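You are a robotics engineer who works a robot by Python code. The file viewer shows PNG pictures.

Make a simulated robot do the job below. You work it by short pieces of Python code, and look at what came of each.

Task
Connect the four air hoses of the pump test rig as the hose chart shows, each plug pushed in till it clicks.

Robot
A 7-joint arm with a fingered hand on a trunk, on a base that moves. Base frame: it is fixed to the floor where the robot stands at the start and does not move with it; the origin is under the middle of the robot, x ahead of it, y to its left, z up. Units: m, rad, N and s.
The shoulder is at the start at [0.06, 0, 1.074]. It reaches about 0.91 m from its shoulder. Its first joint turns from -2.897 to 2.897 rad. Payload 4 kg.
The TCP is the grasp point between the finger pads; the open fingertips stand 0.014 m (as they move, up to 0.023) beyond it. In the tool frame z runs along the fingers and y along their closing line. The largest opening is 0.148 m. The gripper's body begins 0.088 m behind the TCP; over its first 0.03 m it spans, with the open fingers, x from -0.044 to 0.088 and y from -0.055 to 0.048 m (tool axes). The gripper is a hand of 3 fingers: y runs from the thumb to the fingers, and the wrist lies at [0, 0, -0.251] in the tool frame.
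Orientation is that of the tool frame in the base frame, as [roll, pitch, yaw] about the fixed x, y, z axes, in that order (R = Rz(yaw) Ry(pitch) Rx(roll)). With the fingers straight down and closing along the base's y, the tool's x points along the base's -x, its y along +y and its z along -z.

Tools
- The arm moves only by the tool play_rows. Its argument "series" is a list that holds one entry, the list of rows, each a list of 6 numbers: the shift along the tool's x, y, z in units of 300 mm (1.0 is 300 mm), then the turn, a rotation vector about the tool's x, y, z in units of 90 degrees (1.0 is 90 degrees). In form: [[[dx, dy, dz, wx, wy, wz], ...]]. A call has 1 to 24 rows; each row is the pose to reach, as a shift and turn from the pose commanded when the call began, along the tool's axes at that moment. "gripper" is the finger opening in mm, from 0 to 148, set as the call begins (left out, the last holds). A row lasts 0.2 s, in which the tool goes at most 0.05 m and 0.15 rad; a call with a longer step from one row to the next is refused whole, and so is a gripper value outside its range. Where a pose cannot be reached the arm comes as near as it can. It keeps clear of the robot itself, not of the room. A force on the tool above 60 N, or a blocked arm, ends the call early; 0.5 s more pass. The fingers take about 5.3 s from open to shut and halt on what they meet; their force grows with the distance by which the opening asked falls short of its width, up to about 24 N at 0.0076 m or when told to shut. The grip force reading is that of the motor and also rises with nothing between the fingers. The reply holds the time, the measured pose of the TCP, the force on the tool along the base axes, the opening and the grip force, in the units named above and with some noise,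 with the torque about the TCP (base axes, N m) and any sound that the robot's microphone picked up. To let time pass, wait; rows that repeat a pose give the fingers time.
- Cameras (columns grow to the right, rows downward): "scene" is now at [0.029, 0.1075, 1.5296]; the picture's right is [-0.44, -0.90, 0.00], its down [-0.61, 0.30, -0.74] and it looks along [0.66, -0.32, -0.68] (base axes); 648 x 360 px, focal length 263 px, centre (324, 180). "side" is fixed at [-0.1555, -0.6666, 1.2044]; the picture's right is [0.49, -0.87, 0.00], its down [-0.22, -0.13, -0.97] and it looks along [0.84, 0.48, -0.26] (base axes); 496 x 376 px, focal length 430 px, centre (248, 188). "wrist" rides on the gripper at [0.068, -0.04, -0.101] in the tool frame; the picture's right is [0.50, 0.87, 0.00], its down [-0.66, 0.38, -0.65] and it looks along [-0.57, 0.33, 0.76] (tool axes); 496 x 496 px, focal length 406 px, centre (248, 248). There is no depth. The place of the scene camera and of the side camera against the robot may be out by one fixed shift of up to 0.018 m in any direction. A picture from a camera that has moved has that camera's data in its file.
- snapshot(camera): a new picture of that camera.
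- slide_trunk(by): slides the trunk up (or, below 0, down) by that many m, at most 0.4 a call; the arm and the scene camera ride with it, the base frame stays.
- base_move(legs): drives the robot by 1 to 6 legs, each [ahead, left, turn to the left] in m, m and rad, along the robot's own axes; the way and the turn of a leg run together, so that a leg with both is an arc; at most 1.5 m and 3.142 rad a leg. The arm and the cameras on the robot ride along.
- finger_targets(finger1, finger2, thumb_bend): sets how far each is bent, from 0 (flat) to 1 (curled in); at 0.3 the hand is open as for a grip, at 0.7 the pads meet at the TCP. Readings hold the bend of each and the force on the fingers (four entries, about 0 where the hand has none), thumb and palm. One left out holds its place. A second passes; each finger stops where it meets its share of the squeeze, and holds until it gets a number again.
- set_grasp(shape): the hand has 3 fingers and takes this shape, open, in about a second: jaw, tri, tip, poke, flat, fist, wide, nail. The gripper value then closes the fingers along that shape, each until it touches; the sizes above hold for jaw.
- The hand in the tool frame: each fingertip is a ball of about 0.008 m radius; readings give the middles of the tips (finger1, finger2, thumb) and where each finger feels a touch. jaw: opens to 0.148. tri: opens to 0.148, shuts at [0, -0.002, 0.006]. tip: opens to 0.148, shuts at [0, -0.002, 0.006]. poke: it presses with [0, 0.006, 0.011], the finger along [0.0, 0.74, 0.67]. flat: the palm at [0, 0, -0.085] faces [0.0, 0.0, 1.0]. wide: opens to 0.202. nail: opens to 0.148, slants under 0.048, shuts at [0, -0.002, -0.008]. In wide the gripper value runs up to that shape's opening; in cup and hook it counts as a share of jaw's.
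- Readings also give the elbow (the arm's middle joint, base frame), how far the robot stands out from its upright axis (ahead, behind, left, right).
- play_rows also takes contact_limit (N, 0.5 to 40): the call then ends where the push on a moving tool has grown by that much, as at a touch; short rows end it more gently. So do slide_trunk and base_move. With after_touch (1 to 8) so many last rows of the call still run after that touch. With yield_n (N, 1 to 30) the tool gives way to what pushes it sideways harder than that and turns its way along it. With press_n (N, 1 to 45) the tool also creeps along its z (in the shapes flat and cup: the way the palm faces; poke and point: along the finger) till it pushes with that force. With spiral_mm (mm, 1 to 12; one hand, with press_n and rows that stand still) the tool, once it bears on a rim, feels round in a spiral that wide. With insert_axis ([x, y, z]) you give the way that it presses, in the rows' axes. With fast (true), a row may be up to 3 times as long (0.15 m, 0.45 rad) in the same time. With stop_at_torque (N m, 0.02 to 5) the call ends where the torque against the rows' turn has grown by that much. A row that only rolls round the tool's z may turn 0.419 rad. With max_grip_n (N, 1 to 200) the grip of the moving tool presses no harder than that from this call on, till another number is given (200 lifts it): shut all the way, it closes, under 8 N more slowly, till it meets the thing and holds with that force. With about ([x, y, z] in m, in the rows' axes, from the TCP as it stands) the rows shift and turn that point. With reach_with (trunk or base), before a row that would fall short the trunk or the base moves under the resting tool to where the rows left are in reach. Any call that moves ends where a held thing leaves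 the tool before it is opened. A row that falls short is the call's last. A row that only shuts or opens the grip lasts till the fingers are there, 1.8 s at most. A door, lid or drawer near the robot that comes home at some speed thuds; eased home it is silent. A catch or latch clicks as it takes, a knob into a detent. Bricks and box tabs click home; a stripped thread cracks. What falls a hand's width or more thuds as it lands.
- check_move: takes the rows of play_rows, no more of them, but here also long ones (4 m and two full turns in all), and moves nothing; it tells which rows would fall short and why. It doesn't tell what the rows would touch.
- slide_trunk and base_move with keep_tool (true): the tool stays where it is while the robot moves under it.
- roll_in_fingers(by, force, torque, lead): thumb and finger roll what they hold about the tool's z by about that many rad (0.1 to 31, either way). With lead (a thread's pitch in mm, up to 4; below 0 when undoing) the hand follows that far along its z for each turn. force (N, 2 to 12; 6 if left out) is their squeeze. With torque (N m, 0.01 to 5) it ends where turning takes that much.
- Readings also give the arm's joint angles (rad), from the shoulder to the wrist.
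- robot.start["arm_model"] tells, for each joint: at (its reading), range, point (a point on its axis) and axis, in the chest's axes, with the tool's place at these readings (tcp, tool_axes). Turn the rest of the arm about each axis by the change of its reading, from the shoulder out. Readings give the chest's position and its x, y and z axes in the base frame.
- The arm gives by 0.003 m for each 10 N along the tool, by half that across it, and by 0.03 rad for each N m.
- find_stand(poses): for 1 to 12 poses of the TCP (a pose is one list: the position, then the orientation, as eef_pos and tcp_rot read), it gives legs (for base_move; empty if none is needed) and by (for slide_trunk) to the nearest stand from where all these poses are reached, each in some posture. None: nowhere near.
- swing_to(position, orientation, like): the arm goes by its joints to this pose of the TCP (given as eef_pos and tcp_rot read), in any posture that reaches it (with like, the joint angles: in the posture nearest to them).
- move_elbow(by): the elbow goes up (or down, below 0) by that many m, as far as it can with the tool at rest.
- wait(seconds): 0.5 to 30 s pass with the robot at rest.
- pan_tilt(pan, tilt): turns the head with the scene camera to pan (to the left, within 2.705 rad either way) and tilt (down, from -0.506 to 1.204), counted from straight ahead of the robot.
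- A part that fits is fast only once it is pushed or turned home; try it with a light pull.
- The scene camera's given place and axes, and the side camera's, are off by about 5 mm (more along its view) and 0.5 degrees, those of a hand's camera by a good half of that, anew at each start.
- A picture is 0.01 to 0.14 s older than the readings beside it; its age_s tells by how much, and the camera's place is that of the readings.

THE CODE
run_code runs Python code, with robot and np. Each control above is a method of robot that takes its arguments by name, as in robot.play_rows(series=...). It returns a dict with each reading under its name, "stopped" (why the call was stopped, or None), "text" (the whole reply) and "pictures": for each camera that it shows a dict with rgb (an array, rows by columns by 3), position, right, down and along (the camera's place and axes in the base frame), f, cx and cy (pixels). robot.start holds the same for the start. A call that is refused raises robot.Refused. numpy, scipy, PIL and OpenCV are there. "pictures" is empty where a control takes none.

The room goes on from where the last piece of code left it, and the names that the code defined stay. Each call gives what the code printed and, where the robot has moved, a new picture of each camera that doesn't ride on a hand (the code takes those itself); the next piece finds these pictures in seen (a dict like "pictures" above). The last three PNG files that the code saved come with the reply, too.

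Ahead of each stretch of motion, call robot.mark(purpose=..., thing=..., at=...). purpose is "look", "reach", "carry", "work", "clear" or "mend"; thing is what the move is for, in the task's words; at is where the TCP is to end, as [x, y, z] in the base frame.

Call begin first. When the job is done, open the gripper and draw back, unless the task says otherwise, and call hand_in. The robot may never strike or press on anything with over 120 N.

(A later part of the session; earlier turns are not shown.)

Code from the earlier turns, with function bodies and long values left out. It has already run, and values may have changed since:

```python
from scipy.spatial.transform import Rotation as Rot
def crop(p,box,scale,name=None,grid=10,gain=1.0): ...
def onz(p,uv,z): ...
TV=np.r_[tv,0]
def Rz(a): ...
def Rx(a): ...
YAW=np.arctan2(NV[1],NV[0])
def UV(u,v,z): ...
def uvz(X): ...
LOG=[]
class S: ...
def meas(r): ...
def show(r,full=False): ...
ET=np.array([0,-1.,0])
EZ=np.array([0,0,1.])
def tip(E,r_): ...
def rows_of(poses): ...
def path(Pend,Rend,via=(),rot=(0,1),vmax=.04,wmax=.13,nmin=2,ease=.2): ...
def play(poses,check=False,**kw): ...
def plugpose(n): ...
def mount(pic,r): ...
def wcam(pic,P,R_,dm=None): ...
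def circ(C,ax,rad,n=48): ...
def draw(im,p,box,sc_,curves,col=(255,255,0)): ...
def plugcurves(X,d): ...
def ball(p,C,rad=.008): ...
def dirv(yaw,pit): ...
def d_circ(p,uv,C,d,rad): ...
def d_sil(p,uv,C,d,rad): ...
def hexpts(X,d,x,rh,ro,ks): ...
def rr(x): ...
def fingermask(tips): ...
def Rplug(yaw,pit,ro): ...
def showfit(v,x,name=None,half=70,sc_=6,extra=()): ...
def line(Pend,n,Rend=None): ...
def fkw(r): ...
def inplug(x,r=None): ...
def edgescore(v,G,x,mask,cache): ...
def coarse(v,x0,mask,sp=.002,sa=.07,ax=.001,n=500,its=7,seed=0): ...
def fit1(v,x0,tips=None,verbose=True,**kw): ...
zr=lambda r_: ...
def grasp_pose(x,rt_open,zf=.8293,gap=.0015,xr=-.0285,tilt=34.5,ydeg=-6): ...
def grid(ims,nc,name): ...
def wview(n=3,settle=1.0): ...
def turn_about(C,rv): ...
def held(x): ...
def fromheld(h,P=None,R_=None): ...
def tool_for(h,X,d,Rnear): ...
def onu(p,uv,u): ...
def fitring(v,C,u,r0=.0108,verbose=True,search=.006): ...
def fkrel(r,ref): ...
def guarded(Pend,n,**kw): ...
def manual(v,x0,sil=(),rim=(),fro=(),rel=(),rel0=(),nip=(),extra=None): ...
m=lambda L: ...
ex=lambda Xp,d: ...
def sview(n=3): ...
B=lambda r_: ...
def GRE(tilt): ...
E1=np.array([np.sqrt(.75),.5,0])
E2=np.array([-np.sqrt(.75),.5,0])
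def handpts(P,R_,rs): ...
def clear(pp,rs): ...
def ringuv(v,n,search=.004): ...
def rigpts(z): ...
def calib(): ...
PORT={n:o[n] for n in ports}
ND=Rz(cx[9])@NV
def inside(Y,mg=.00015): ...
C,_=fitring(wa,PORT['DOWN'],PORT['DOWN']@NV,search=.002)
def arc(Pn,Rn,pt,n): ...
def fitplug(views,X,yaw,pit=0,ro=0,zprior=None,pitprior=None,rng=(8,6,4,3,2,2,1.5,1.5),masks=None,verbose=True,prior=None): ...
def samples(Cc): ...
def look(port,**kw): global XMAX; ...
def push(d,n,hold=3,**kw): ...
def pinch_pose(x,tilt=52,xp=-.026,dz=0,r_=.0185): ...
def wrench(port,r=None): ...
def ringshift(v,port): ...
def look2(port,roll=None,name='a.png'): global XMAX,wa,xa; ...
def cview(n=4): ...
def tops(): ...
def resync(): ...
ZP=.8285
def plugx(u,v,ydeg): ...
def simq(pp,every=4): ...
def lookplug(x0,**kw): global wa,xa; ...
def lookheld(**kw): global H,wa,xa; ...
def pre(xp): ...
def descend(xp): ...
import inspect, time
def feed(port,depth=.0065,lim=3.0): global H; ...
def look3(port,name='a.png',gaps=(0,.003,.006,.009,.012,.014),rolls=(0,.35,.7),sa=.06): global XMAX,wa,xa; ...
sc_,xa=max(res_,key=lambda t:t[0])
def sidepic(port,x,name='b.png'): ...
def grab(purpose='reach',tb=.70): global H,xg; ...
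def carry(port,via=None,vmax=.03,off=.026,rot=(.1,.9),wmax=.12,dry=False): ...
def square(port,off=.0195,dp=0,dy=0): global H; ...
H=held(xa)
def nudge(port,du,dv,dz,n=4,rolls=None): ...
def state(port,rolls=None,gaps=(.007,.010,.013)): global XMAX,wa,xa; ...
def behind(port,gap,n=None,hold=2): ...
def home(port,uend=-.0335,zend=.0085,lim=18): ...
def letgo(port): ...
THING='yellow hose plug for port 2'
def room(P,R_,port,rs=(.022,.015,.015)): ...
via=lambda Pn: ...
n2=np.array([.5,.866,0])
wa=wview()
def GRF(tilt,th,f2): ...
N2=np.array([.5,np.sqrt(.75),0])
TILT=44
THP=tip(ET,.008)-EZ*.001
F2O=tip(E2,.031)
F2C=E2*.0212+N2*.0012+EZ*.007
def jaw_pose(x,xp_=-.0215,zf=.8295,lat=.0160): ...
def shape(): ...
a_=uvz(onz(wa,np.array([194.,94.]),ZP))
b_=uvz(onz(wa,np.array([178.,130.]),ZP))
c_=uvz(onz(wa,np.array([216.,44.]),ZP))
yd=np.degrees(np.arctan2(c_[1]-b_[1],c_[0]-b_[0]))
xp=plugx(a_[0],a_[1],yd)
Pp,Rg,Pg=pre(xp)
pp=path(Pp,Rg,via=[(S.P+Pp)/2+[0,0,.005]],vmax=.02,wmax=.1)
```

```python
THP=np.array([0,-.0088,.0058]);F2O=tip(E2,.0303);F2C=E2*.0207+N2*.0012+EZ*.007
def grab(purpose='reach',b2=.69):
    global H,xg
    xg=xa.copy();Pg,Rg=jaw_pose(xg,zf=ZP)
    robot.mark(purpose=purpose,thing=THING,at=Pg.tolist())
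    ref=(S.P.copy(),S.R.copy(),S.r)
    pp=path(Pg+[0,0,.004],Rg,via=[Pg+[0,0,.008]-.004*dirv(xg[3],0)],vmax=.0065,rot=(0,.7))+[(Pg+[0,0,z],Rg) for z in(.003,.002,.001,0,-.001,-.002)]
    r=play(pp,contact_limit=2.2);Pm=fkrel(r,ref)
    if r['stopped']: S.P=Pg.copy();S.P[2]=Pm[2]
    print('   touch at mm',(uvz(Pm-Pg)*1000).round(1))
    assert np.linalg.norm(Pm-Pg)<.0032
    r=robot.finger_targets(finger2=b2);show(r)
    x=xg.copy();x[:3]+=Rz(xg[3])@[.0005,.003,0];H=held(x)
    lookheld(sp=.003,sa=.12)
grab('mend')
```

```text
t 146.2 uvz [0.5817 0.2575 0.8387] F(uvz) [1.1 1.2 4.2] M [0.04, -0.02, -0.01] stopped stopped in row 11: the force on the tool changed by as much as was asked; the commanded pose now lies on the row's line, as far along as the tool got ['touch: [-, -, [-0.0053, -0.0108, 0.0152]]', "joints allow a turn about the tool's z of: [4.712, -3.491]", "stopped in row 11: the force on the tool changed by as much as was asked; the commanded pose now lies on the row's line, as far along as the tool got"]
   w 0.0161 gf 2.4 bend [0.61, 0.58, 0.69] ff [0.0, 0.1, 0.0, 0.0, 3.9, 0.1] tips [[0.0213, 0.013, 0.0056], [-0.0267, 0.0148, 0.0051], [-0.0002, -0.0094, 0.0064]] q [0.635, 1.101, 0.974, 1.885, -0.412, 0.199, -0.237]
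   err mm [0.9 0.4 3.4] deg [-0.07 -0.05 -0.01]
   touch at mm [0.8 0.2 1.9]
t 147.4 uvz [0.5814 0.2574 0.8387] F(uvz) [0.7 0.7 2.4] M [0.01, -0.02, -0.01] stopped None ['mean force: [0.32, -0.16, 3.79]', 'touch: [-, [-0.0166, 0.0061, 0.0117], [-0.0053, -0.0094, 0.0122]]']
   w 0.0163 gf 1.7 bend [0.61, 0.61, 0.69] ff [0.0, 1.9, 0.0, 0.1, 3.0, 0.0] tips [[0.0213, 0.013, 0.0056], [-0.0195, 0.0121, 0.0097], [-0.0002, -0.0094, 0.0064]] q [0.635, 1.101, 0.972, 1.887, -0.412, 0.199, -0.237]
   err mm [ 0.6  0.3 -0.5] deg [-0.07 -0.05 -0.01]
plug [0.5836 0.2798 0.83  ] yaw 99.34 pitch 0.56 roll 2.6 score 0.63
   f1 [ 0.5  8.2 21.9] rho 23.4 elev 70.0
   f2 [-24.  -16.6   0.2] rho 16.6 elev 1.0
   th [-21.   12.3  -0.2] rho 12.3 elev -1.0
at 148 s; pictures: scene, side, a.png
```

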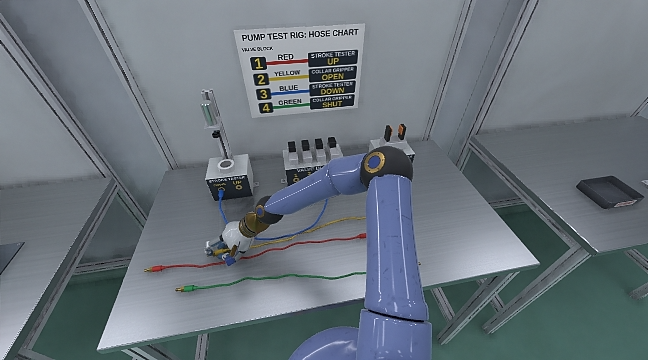

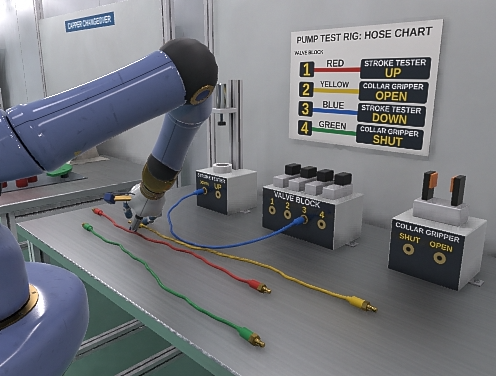

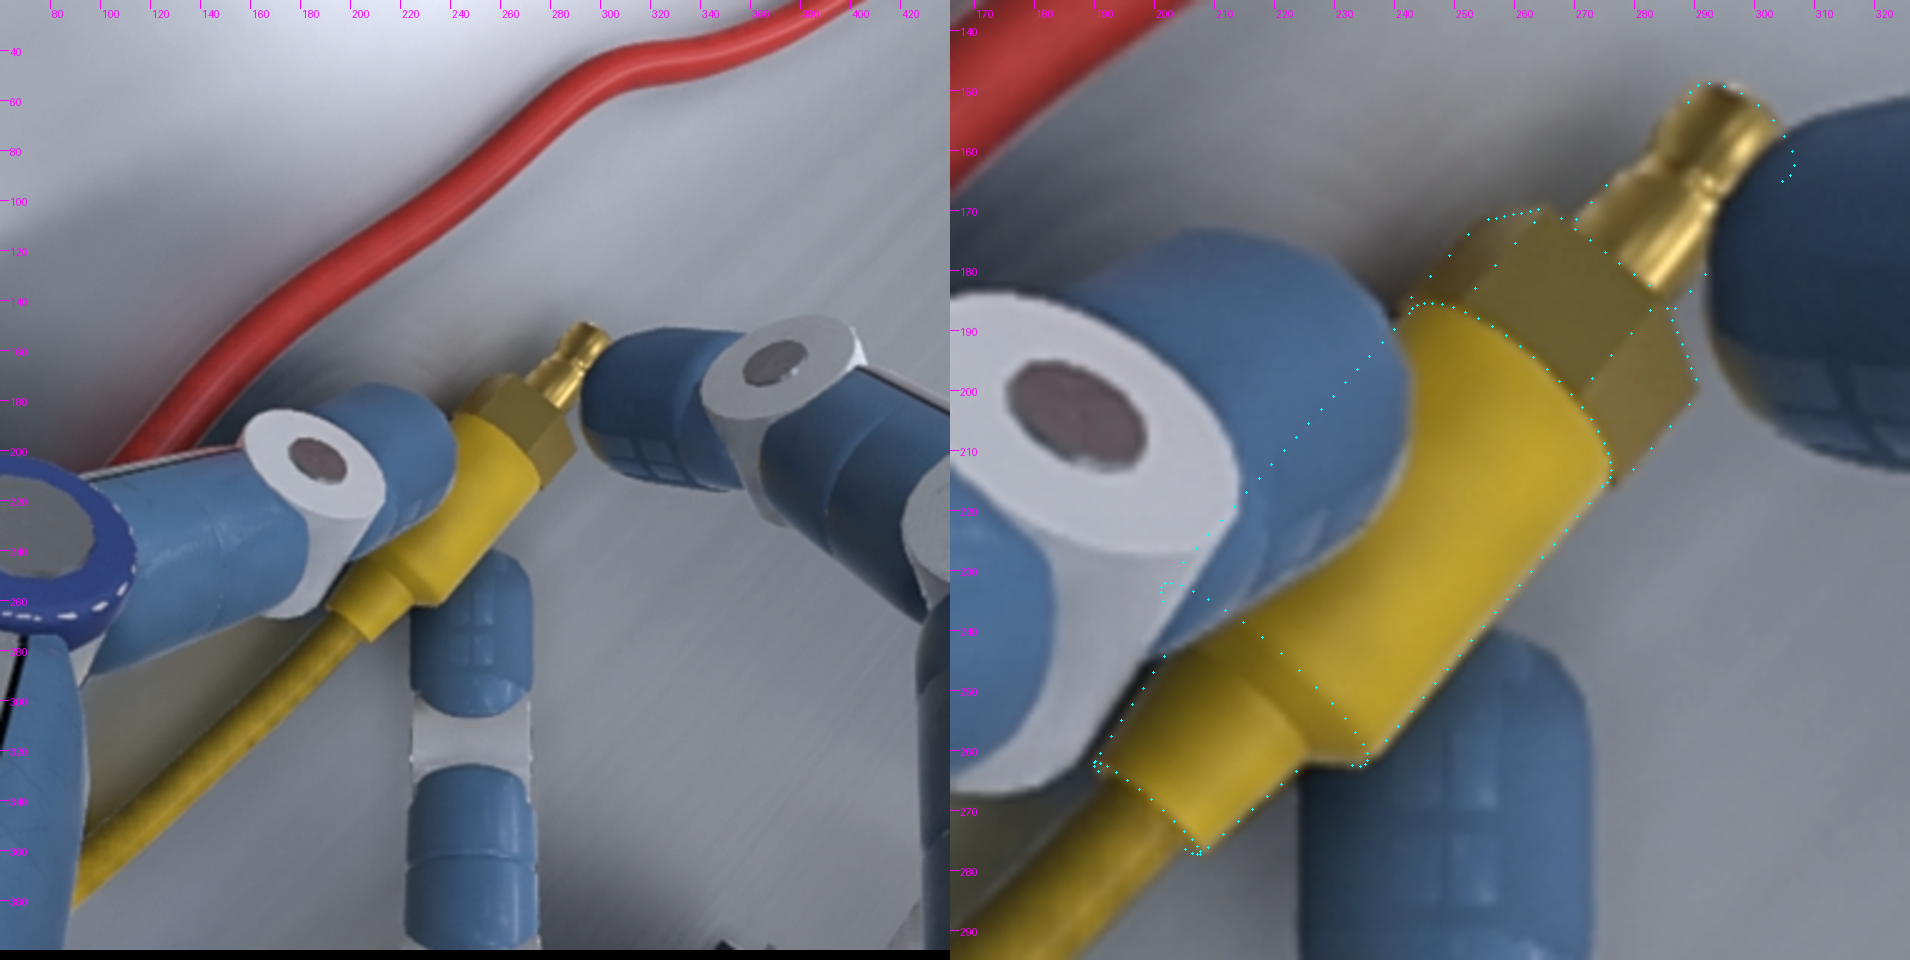

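```python
r=robot.wait(seconds=0.6);show(r);lookheld()
```

```text
t 148.3 uvz [0.5823 0.256  0.8388] F(uvz) [-0.8 -1.2  2.6] M [-0.05, -0.01, -0.01] stopped None ['mean force: [-0.46, -0.82, 3.09]', 'touch: [-, [-0.0155, 0.0065, 0.0102], [-0.0039, -0.0074, 0.0111]]']
   w 0.0153 gf 3.6 bend [0.61, 0.61, 0.7] ff [0.0, 2.8, 0.0, 0.1, 4.8, 0.0] tips [[0.0213, 0.013, 0.0056], [-0.0195, 0.0121, 0.0097], [0.0003, -0.0089, 0.0067]] q [0.637, 1.101, 0.972, 1.887, -0.412, 0.201, -0.237]
   err mm [ 1.5 -1.1 -0.4] deg [-0.12  0.14 -0.05]
plug [0.5856 0.2809 0.8299] yaw 97.34 pitch 0.71 roll 3.3 score 0.54
   f1 [-0.7 10.3 22. ] rho 24.2 elev 65.0
   f2 [-24.3 -15.3   0.4] rho 15.3 elev 1.0
   th [-21.6  13.5   0.2] rho 13.5 elev 1.0
at 148 s; pictures: scene, side, a.png
```

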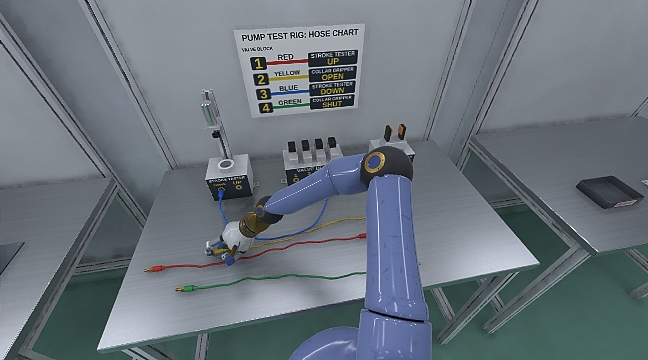

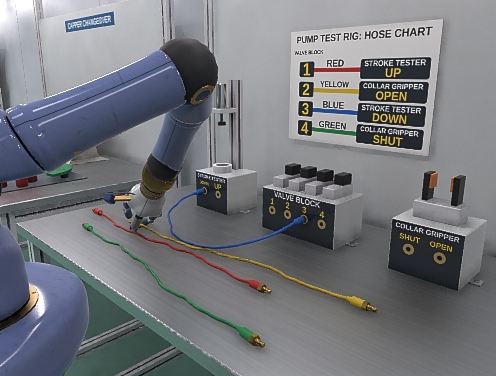

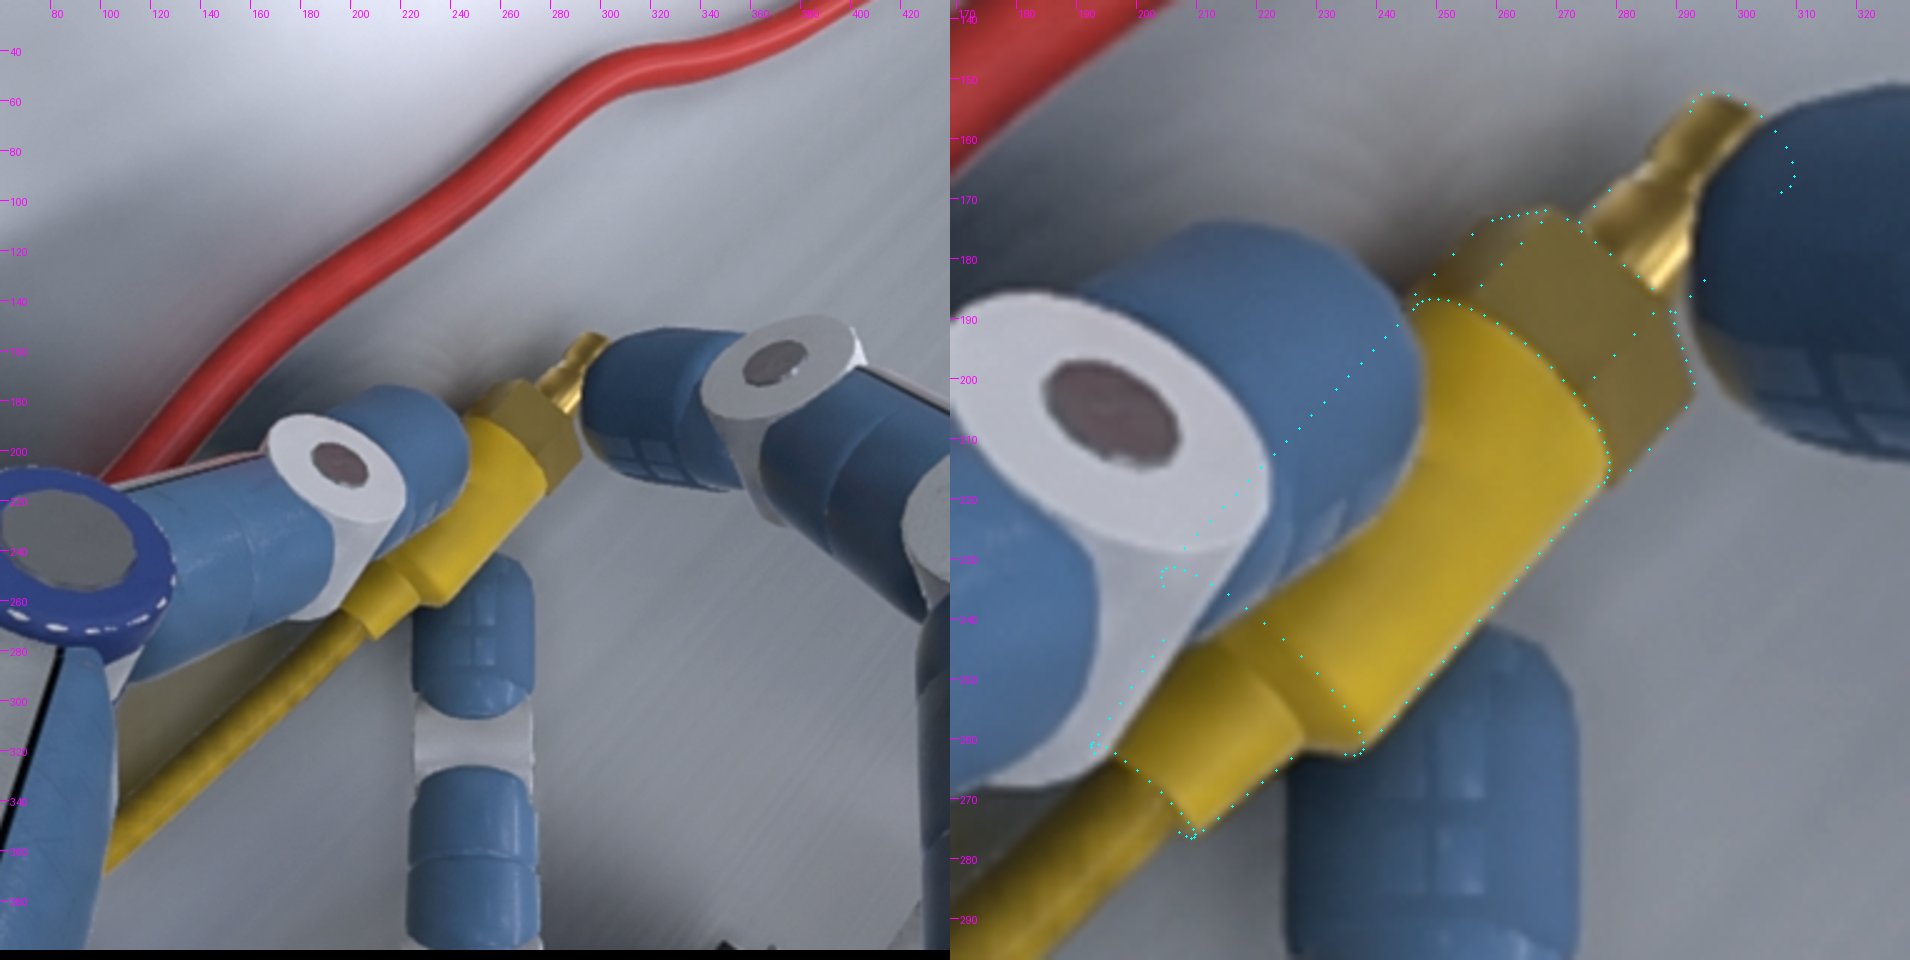

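```python
Pn=S.P+[0,0,.016]
robot.mark(purpose='carry',thing=THING,at=Pn.tolist())
r=play([(S.P+[0,0,z],S.R) for z in(.001,.002,.004,.007,.011,.016)]);lookheld()
```

```text
t 149.9 uvz [0.581  0.2586 0.8536] F(uvz) [ 0.   0.  -0.2] M [0.0, -0.01, -0.01] stopped None ['touch: [-, [-0.015, 0.0063, 0.0103], [-0.004, -0.005, 0.0072]]', "joints allow a turn about the tool's z of: [4.538, -3.491]"]
   w 0.0153 gf 2.7 bend [0.61, 0.61, 0.69] ff [0.0, 2.5, 0.1, 0.0, 2.5, 0.1] tips [[0.0213, 0.013, 0.0056], [-0.0195, 0.0121, 0.0097], [0.0, -0.0092, 0.0063]] q [0.648, 1.072, 0.995, 1.894, -0.398, 0.222, -0.227]
   err mm [ 0.2  1.5 -1.6] deg [-0.12  0.14 -0.05]
plug [0.5856 0.2809 0.846 ] yaw 97.76 pitch 2.53 roll 8.3 score 0.47
   f1 [ 0.2 10.2 21.8] rho 24.1 elev 65.0
   f2 [-24.4 -15.2   1. ] rho 15.2 elev 4.0
   th [-22.   13.8   0.8] rho 13.8 elev 3.0
at 150 s; pictures: scene, side, a.png
```

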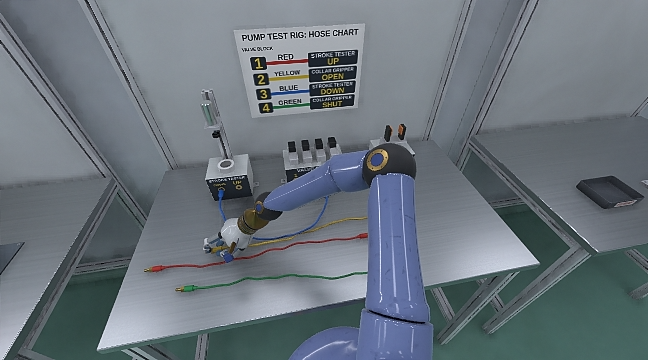

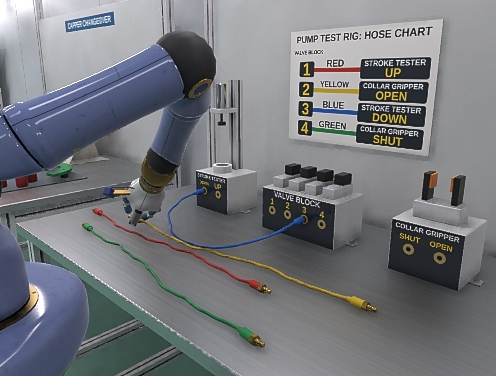

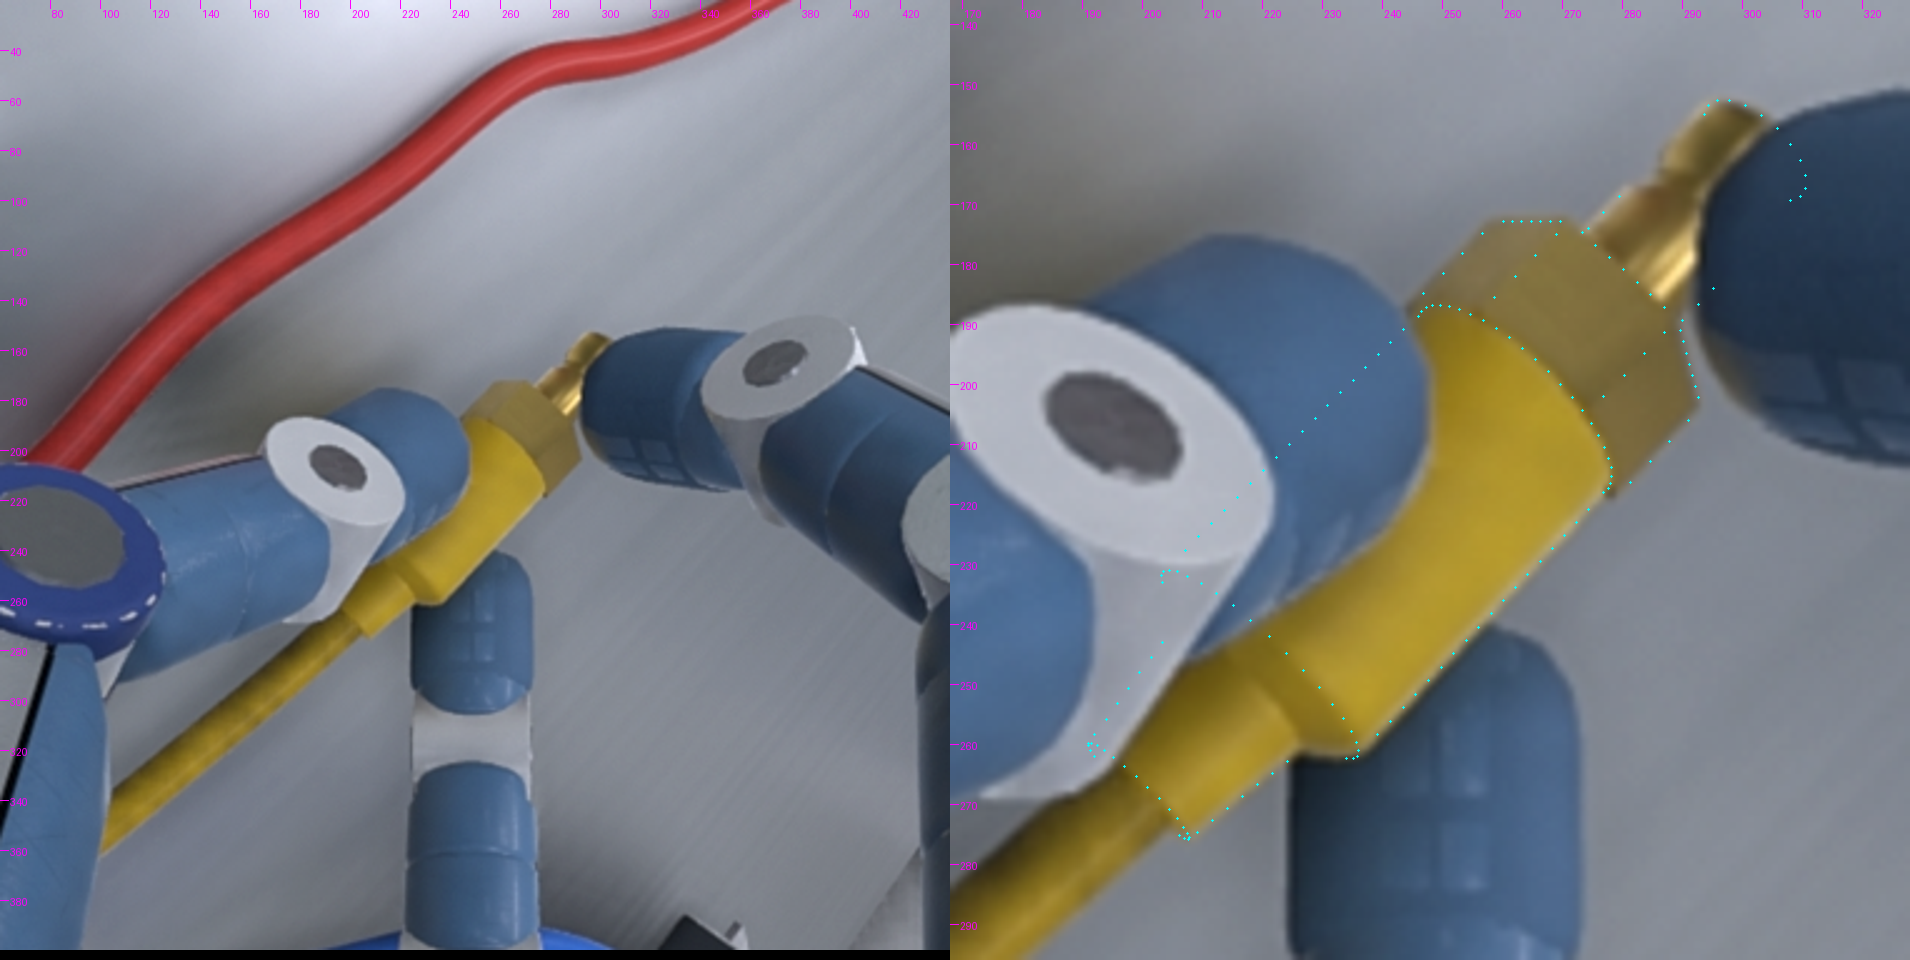

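```python
r=robot.finger_targets(finger2=.69);show(r);lookheld()
q=robot.snapshot(camera='wrist');print([k for k in q.keys()]);print(q.get('finger forces'),q.get('bend'))
```

```text
t 150.8 uvz [0.5831 0.2578 0.8541] F(uvz) [ 0.4 -0.4 -1.5] M [0.0, -0.01, 0.0] stopped None ['mean force: [-0.09, -0.22, -0.18]', 'touch: [-, [-0.0136, 0.0045, 0.0099], [-0.0041, -0.0078, 0.0081]]']
   w 0.0171 gf 3.8 bend [0.61, 0.63, 0.69] ff [0.1, 3.9, 0.0, 0.1, 3.8, 0.1] tips [[0.0213, 0.013, 0.0056], [-0.0169, 0.0103, 0.0087], [0.0001, -0.0105, 0.0061]] q [0.649, 1.07, 0.997, 1.894, -0.398, 0.223, -0.227]
   err mm [ 2.2  0.7 -1.1] deg [-0.12  0.14 -0.05]
plug [0.5828 0.2808 0.8453] yaw 100.62 pitch 4.07 roll -12.2 score 0.56
   f1 [ 0.9  7.5 22.5] rho 23.7 elev 72.0
   f2 [-24.9 -13.6   3.3] rho 14.0 elev 14.0
   th [-22.2  13.2   1.5] rho 13.3 elev 7.0
['stopped', 'text', 'taken', 'pictures']
None None
at 151 s; pictures: scene, side, a.png
```

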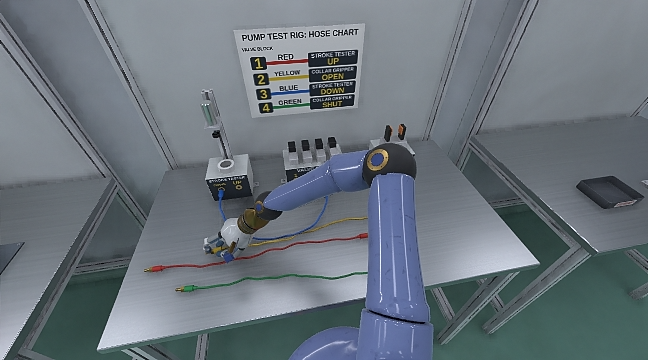

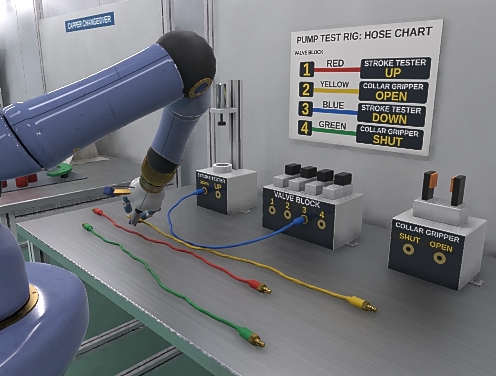

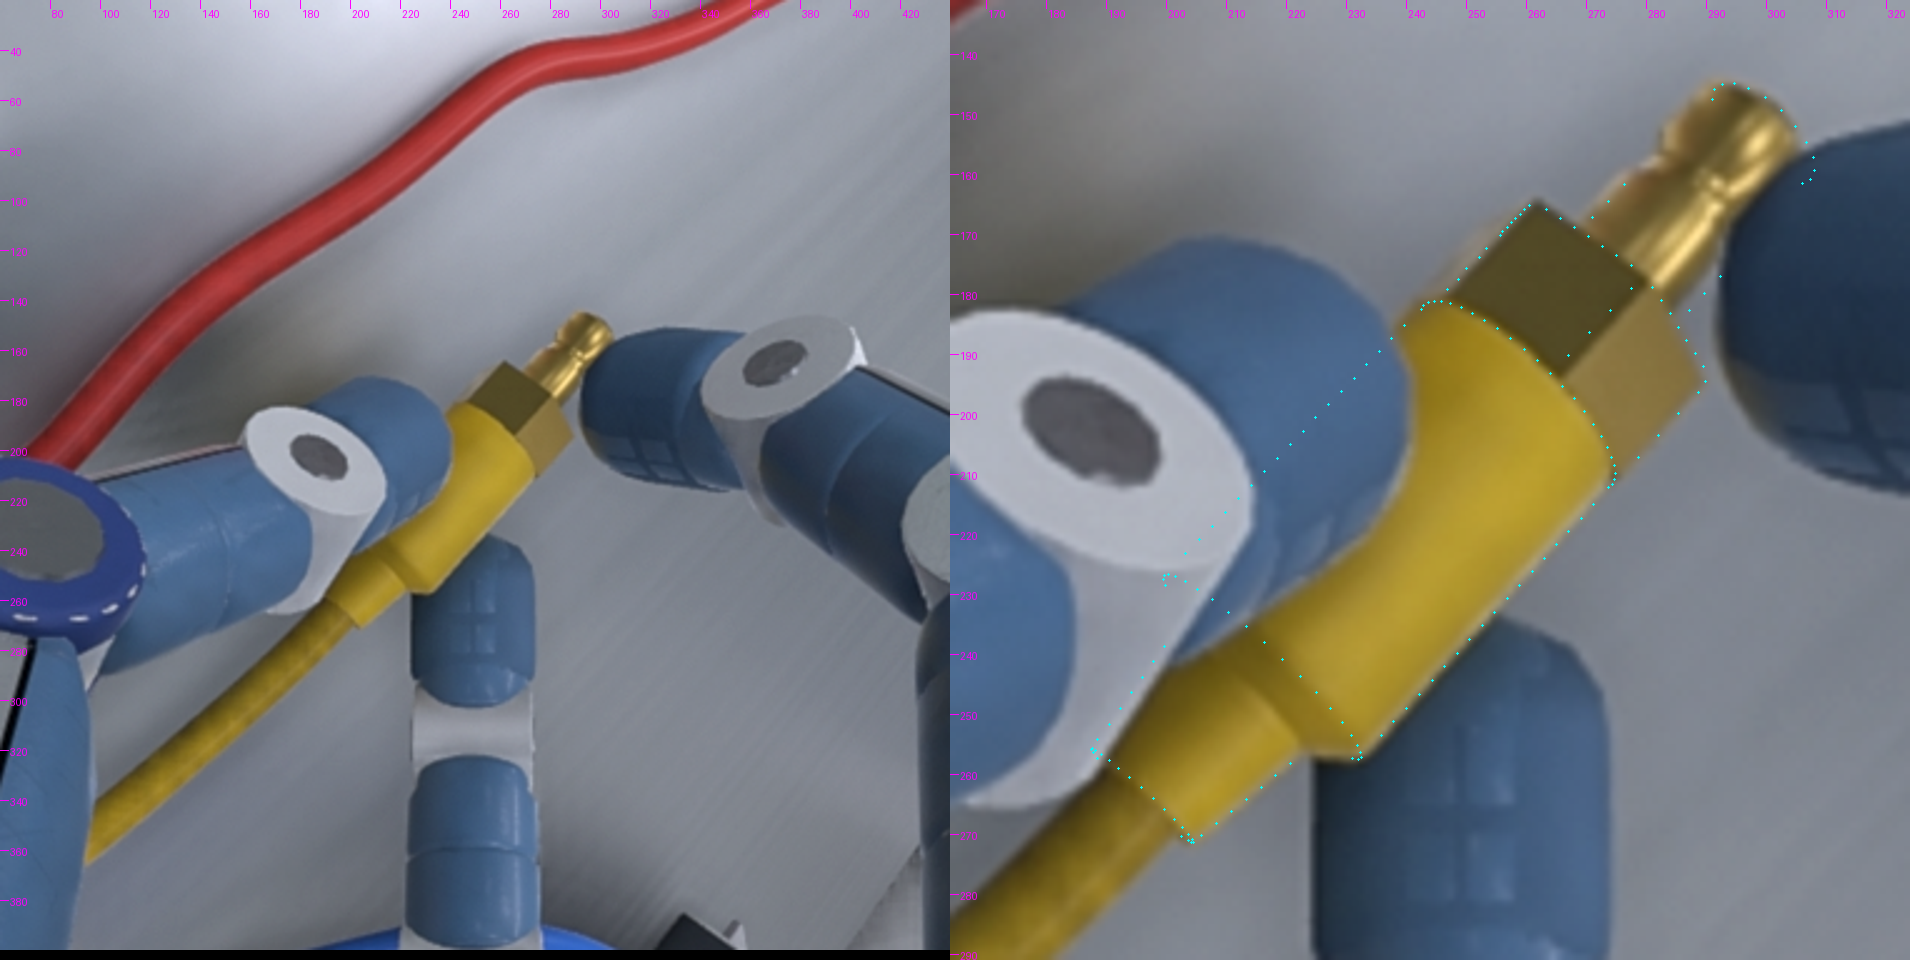

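```python
via=lambda Pn:[S.P+[0,0,.025]-.01*TV,UV(.60,.15,.905),UV(.68,-.01,.91),Pn-.03*ND+[0,0,.006]]
r=carry('2',via=via,vmax=.024,off=.028,rot=(.04,.8))
if not r['stopped']: look('2',sp=.003,sa=.12)
```

```text
rows 24 lowest body 0.884 ('palm', 0) lowest 0.838 ('th', 0) max u 0.798 ('f1D', 23)
every row is in reach
t 155.9 uvz [ 0.7669 -0.0443  0.8849] F(uvz) [ 0.4  0.6 -0.7] M [0.03, -0.02, -0.01] stopped None ['touch: [-, [-0.0143, 0.005, 0.0105], [-0.004, -0.0078, 0.0089]]', "joints allow a turn about the tool's z of: [4.538, -2.443]"]
   w 0.0168 gf 3.6 bend [0.61, 0.63, 0.69] ff [0.1, 3.7, 0.0, 0.0, 3.8, 0.0] tips [[0.0219, 0.0117, 0.0063], [-0.0161, 0.011, 0.0094], [0.0001, -0.0105, 0.0061]] q [0.009, 0.702, -0.115, 1.773, 1.709, -0.26, -0.607]
   err mm [ 0.4 -0.8 -2.3] deg [-0.01  0.03 -0.18]
plug [ 0.7885 -0.0492  0.8776] yaw -0.63 pitch 1.57 roll -4.5 score 0.57
   f1 [ 1.9  8.3 19.7] rho 21.3 elev 67.0
   f2 [-23.2 -14.6   2.3] rho 14.8 elev 9.0
   th [-22.1  12.4   0.3] rho 12.4 elev 1.0
ring [ 0.8167 -0.0499  0.8767] r 0.01119 n 70 mad 0.048
   tip-port mm [-12.2   0.2   2.3] ring-port [-0.  -0.3  1. ]
at 159 s; pictures: scene, side, a.png, b.png
```

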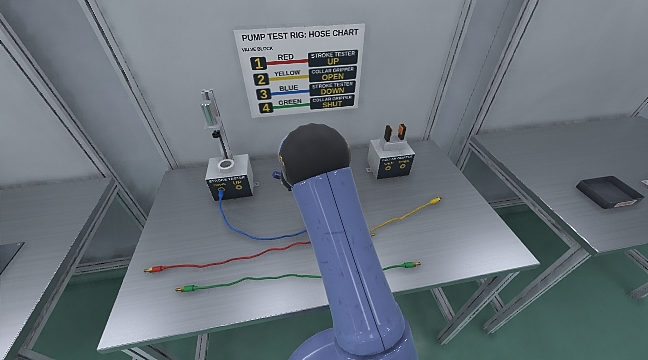

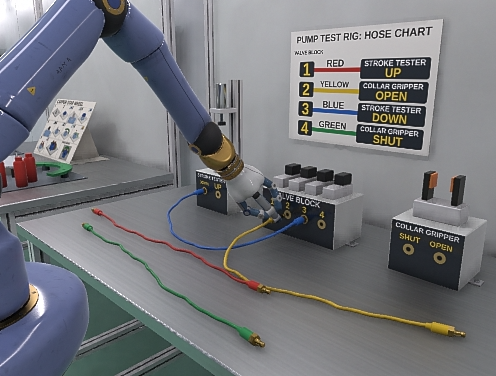

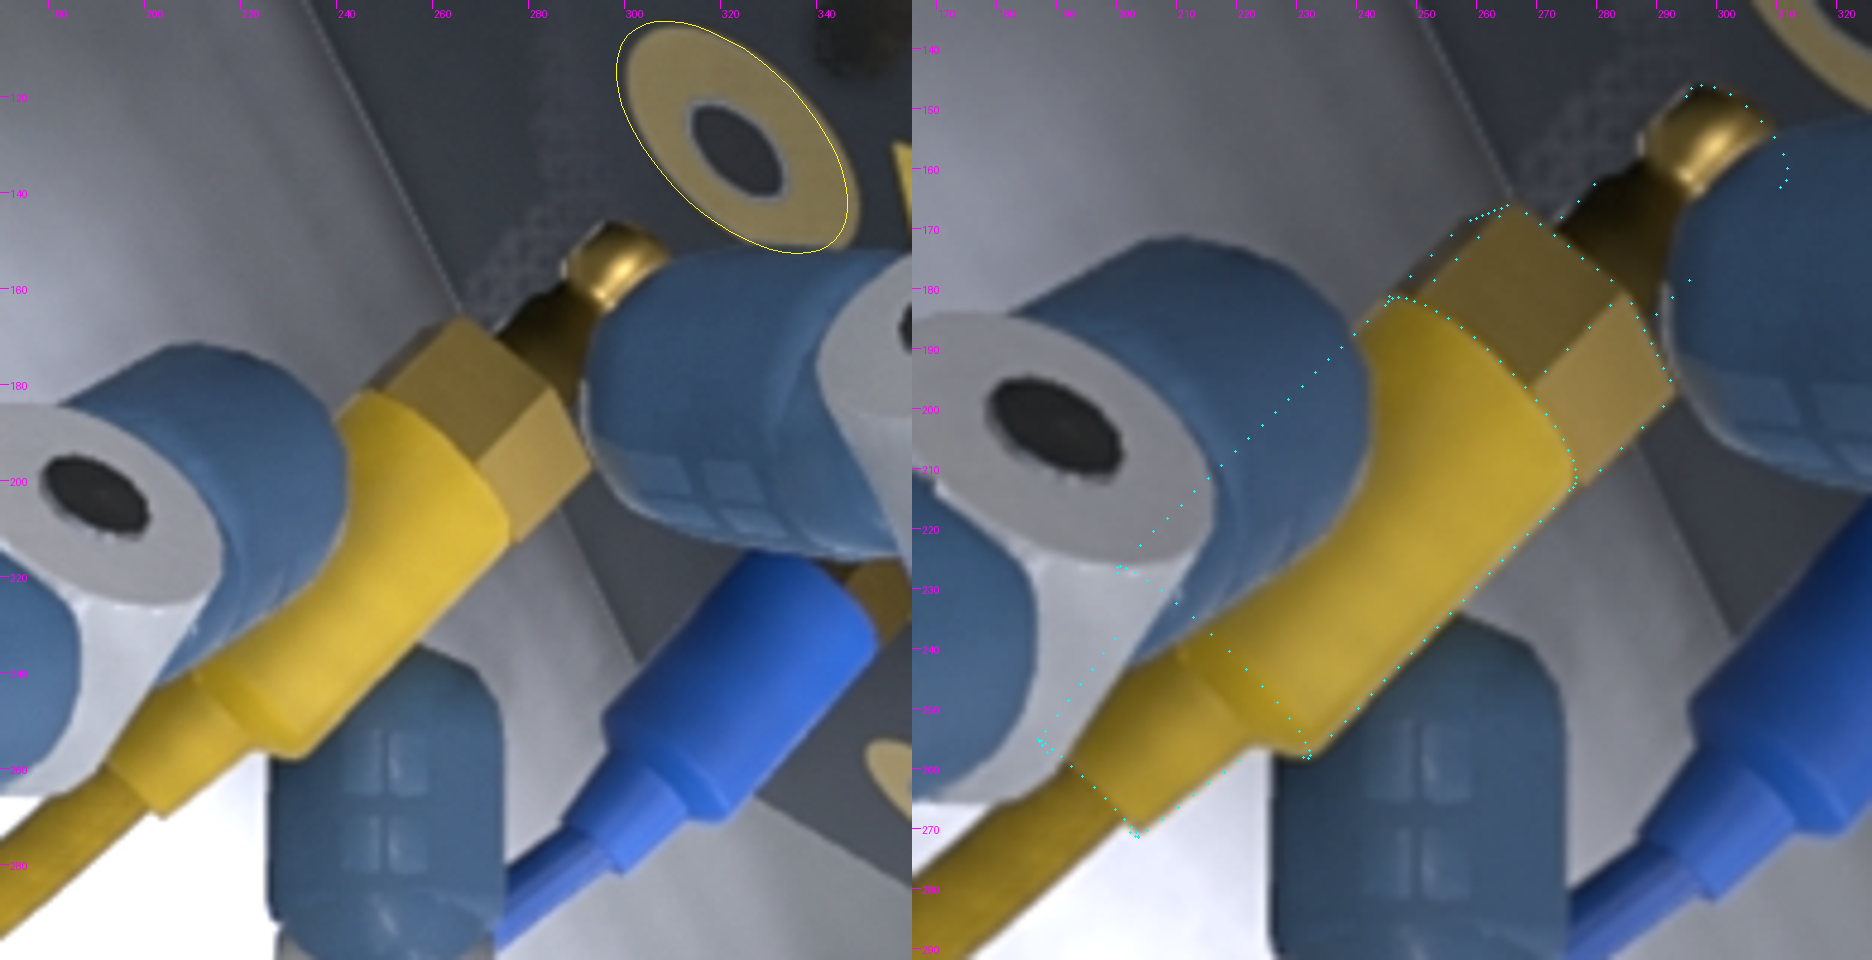

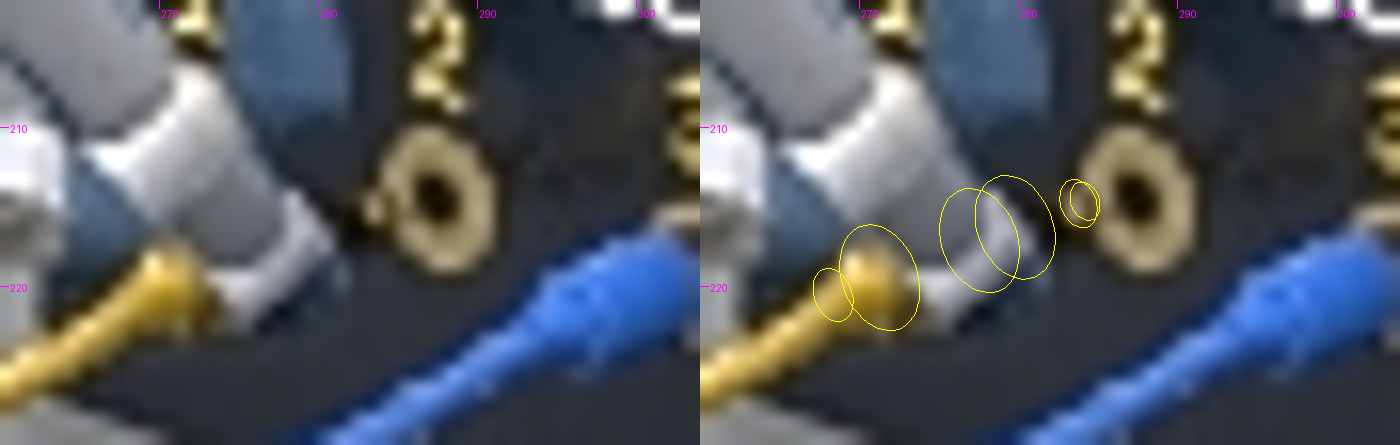

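```python
def feed(port,depth=.0062,pit=3.):
    global H
    H=held(xa);d=dirv(YAW,np.radians(pit));Pn,Rn=tool_for(H,C-.0018*ND-.016*d,d,S.R)
    n0=max(2,int(np.ceil(np.linalg.norm(Pn-S.P)/.0035)),int(np.ceil(Rot.from_matrix(Rn@S.R.T).magnitude()/.04)))
    n=int(np.ceil((depth+.0018)/.0014));pp=arc(Pn,Rn,H[0],n0)+[(Pn+ND*(depth+.0018)*(i+1)/n,Rn) for i in range(n)]
    robot.mark(purpose='work',thing=THING,at=pp[-1][0].tolist())
    ref=(S.P.copy(),S.R.copy(),S.r)
    r=play(pp+[pp[-1]]*2,contact_limit=4.)
    Pm=fkrel(r,ref);print('   fk-cmd mm',(uvz(Pm-S.P)*1000).round(1))
    if r['stopped']: S.P=S.P+ND*((Pm-S.P)@ND)
    wrench(port);return state(port,rolls=(xa[5],xa[5]+.35,xa[5]-.35),gaps=(.010,.0125,.015))
g=feed('2')
```

```text
t 161.4 uvz [ 0.7827 -0.0451  0.8845] F(uvz) [-1.4 -0.4  0. ] M [-0.02, 0.0, 0.0] stopped stopped in row 9: the force on the tool changed by as much as was asked; the commanded pose now lies on the row's line, as far along as the tool got ['touch: [[0.0418, 0.0222, -0.0036], [-0.0132, 0.0053, 0.0095], [-0.004, -0.0072, 0.0088]]', "joints allow a turn about the tool's z of: [4.538, -2.443]", "stopped in row 9: the force on the tool changed by as much as was asked; the commanded pose now lies on the row's line, as far along as the tool got"]
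   w 0.0163 gf 4.0 bend [0.61, 0.63, 0.69] ff [1.1, 3.6, 0.0, 0.0, 3.8, 0.0] tips [[0.0208, 0.0125, 0.0054], [-0.0168, 0.0106, 0.0091], [0.0001, -0.0105, 0.0061]] q [-0.005, 0.738, -0.147, 1.73, 1.649, -0.237, -0.546]
   err mm [-1.9 -0.7 -0.5] deg [-0.25 -0.07 -0.15]
   fk-cmd mm [-2.3 -0.8  0.3]
   F [-1.4 -0.4  0. ] M at mouth [-0.016 -0.017  0.019]
   cam shift [-0.  -0.3  0.3]
   tip distance 0.0272
   gap mm 11.9 yaw 2.0 pitch 4.6 roll -4.0 score 0.59
   tips in plug [[1.7, 6.8, 20.4], [-24.5, -14.2, 2.9], [-21.6, 12.8, 0.9]]
at 161 s; pictures: scene, side, a.png, b.png
```

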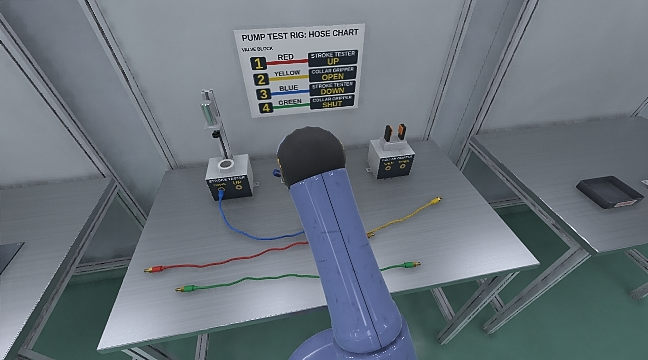

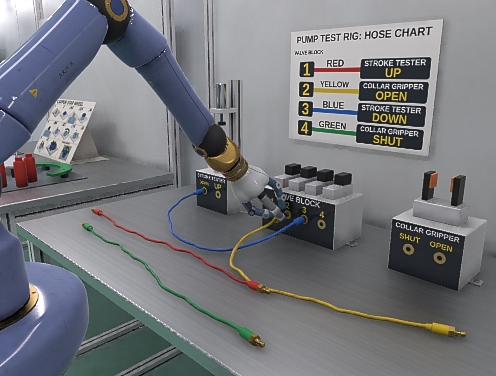

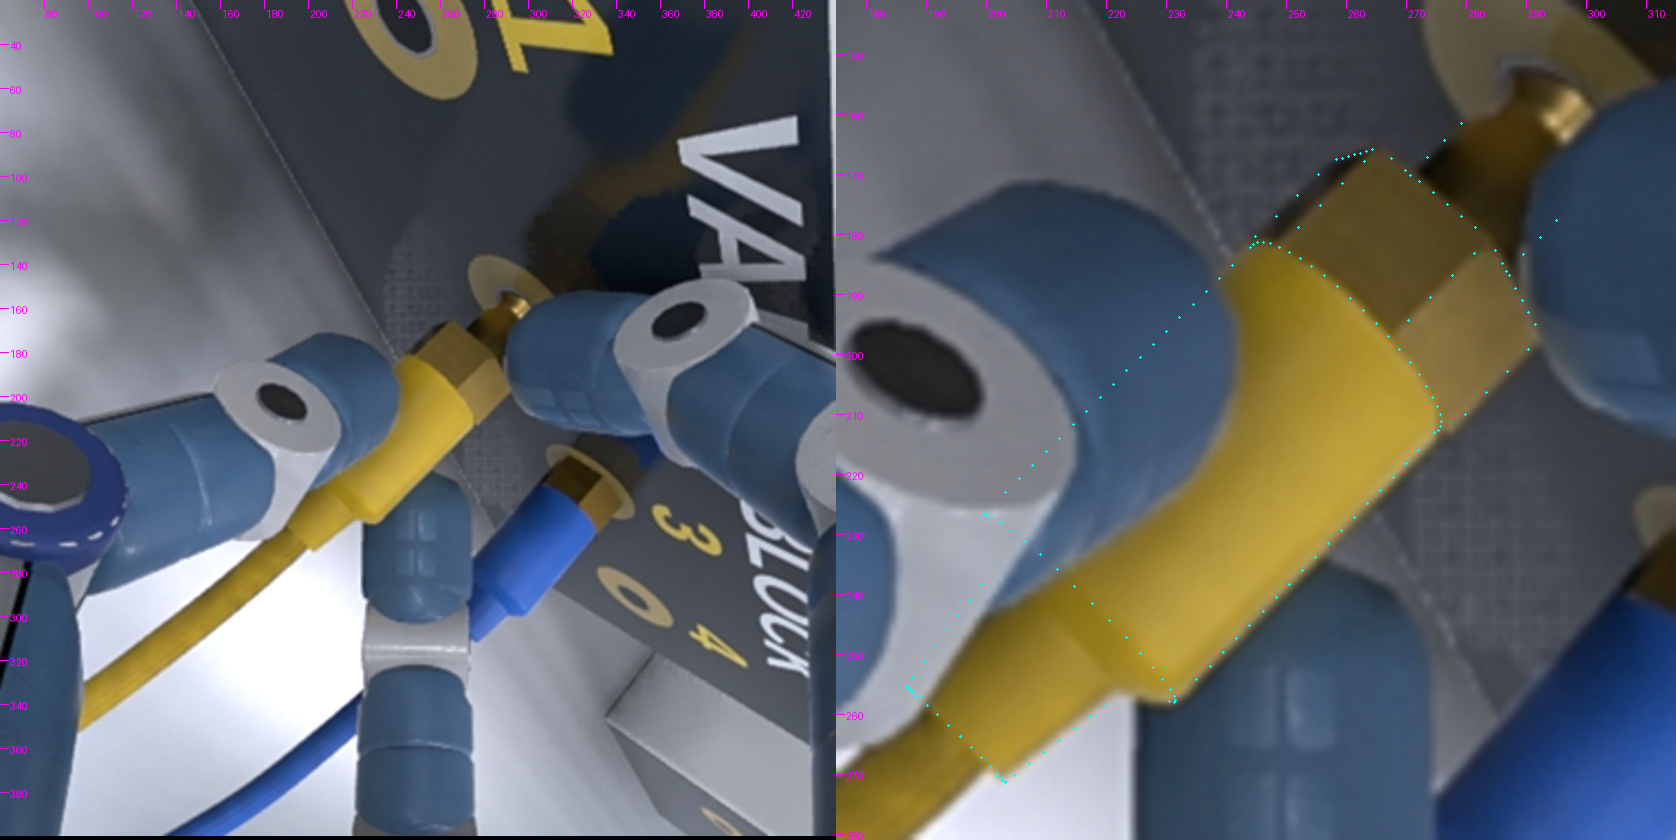

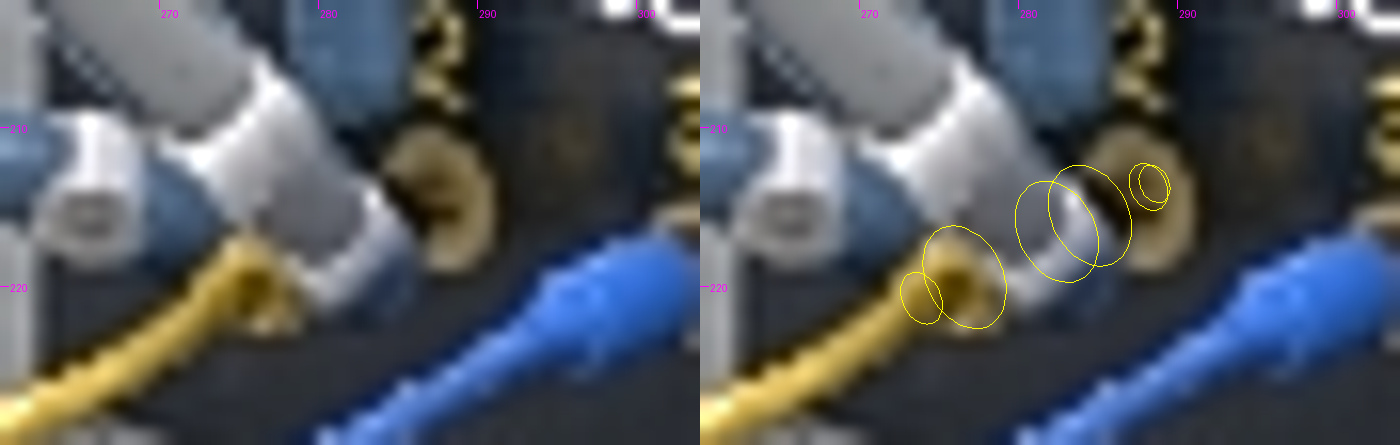

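```python
def seat(port,adv=.0065,flat=12.,n=8):
    t=np.array(S.r['fingertips']);mid=(t[1]+t[2])/2;gap=(PORT[port]-xa[:3])@ND;L=gap+.023
    lat=L*(np.sin(xa[3]-YAW)*TV+np.sin(xa[4])*EZ);X0=S.P+S.R@mid;pp=[]
    for i in range(1,n+1):
        f_=i/n;g_=min(1,f_/.7);R_=Rot.from_rotvec(-TV*np.radians(flat)*g_).as_matrix()@S.R
        pp.append((X0+ND*adv*f_+lat*g_-R_@mid,R_))
    robot.mark(purpose='work',thing=THING,at=pp[-1][0].tolist())
    r=play(pp+[pp[-1]]*2);wrench(port)
    if r['stopped']: return
    return state(port,rolls=(xa[5],xa[5]+.35,xa[5]-.35))
g=seat('2')
```

```text
t 163.6 uvz [ 0.7847 -0.0424  0.8884] F(uvz) [-3.7  0.2  0.6] M [0.06, 0.02, -0.02] stopped None ['mean force: [-2.61, 1.12, -0.14]', 'touch: [-, [-0.0141, 0.0043, 0.0098], [-0.0056, -0.0046, 0.008]]', "joints allow a turn about the tool's z of: [4.189, -6.283]"]
   w 0.0144 gf 2.7 bend [0.61, 0.63, 0.7] ff [0.1, 3.4, 0.0, 0.0, 3.2, 0.0] tips [[0.0203, 0.0117, 0.0062], [-0.0154, 0.0092, 0.0088], [0.0004, -0.0082, 0.0063]] q [0.103, 0.749, 0.014, 1.859, 0.799, -0.494, 0.278]
   err mm [-2.2  0.8  0.7] deg [ 0.03 -0.07  0.08]
   F [-2.8  0.4 -0.1] M at mouth [ 0.047 -0.005 -0.012]
   cam shift [ 0.1  0.7 -0.6]
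   tip distance 0.0236
   gap mm 12.3 yaw 5.0 pitch -1.1 roll 1.0 score 0.18
   tips in plug [[1.0, 6.4, 25.9], [-19.4, -11.8, 2.7], [-14.5, 11.3, 2.9]]
at 164 s; pictures: scene, side, a.png, b.png
```

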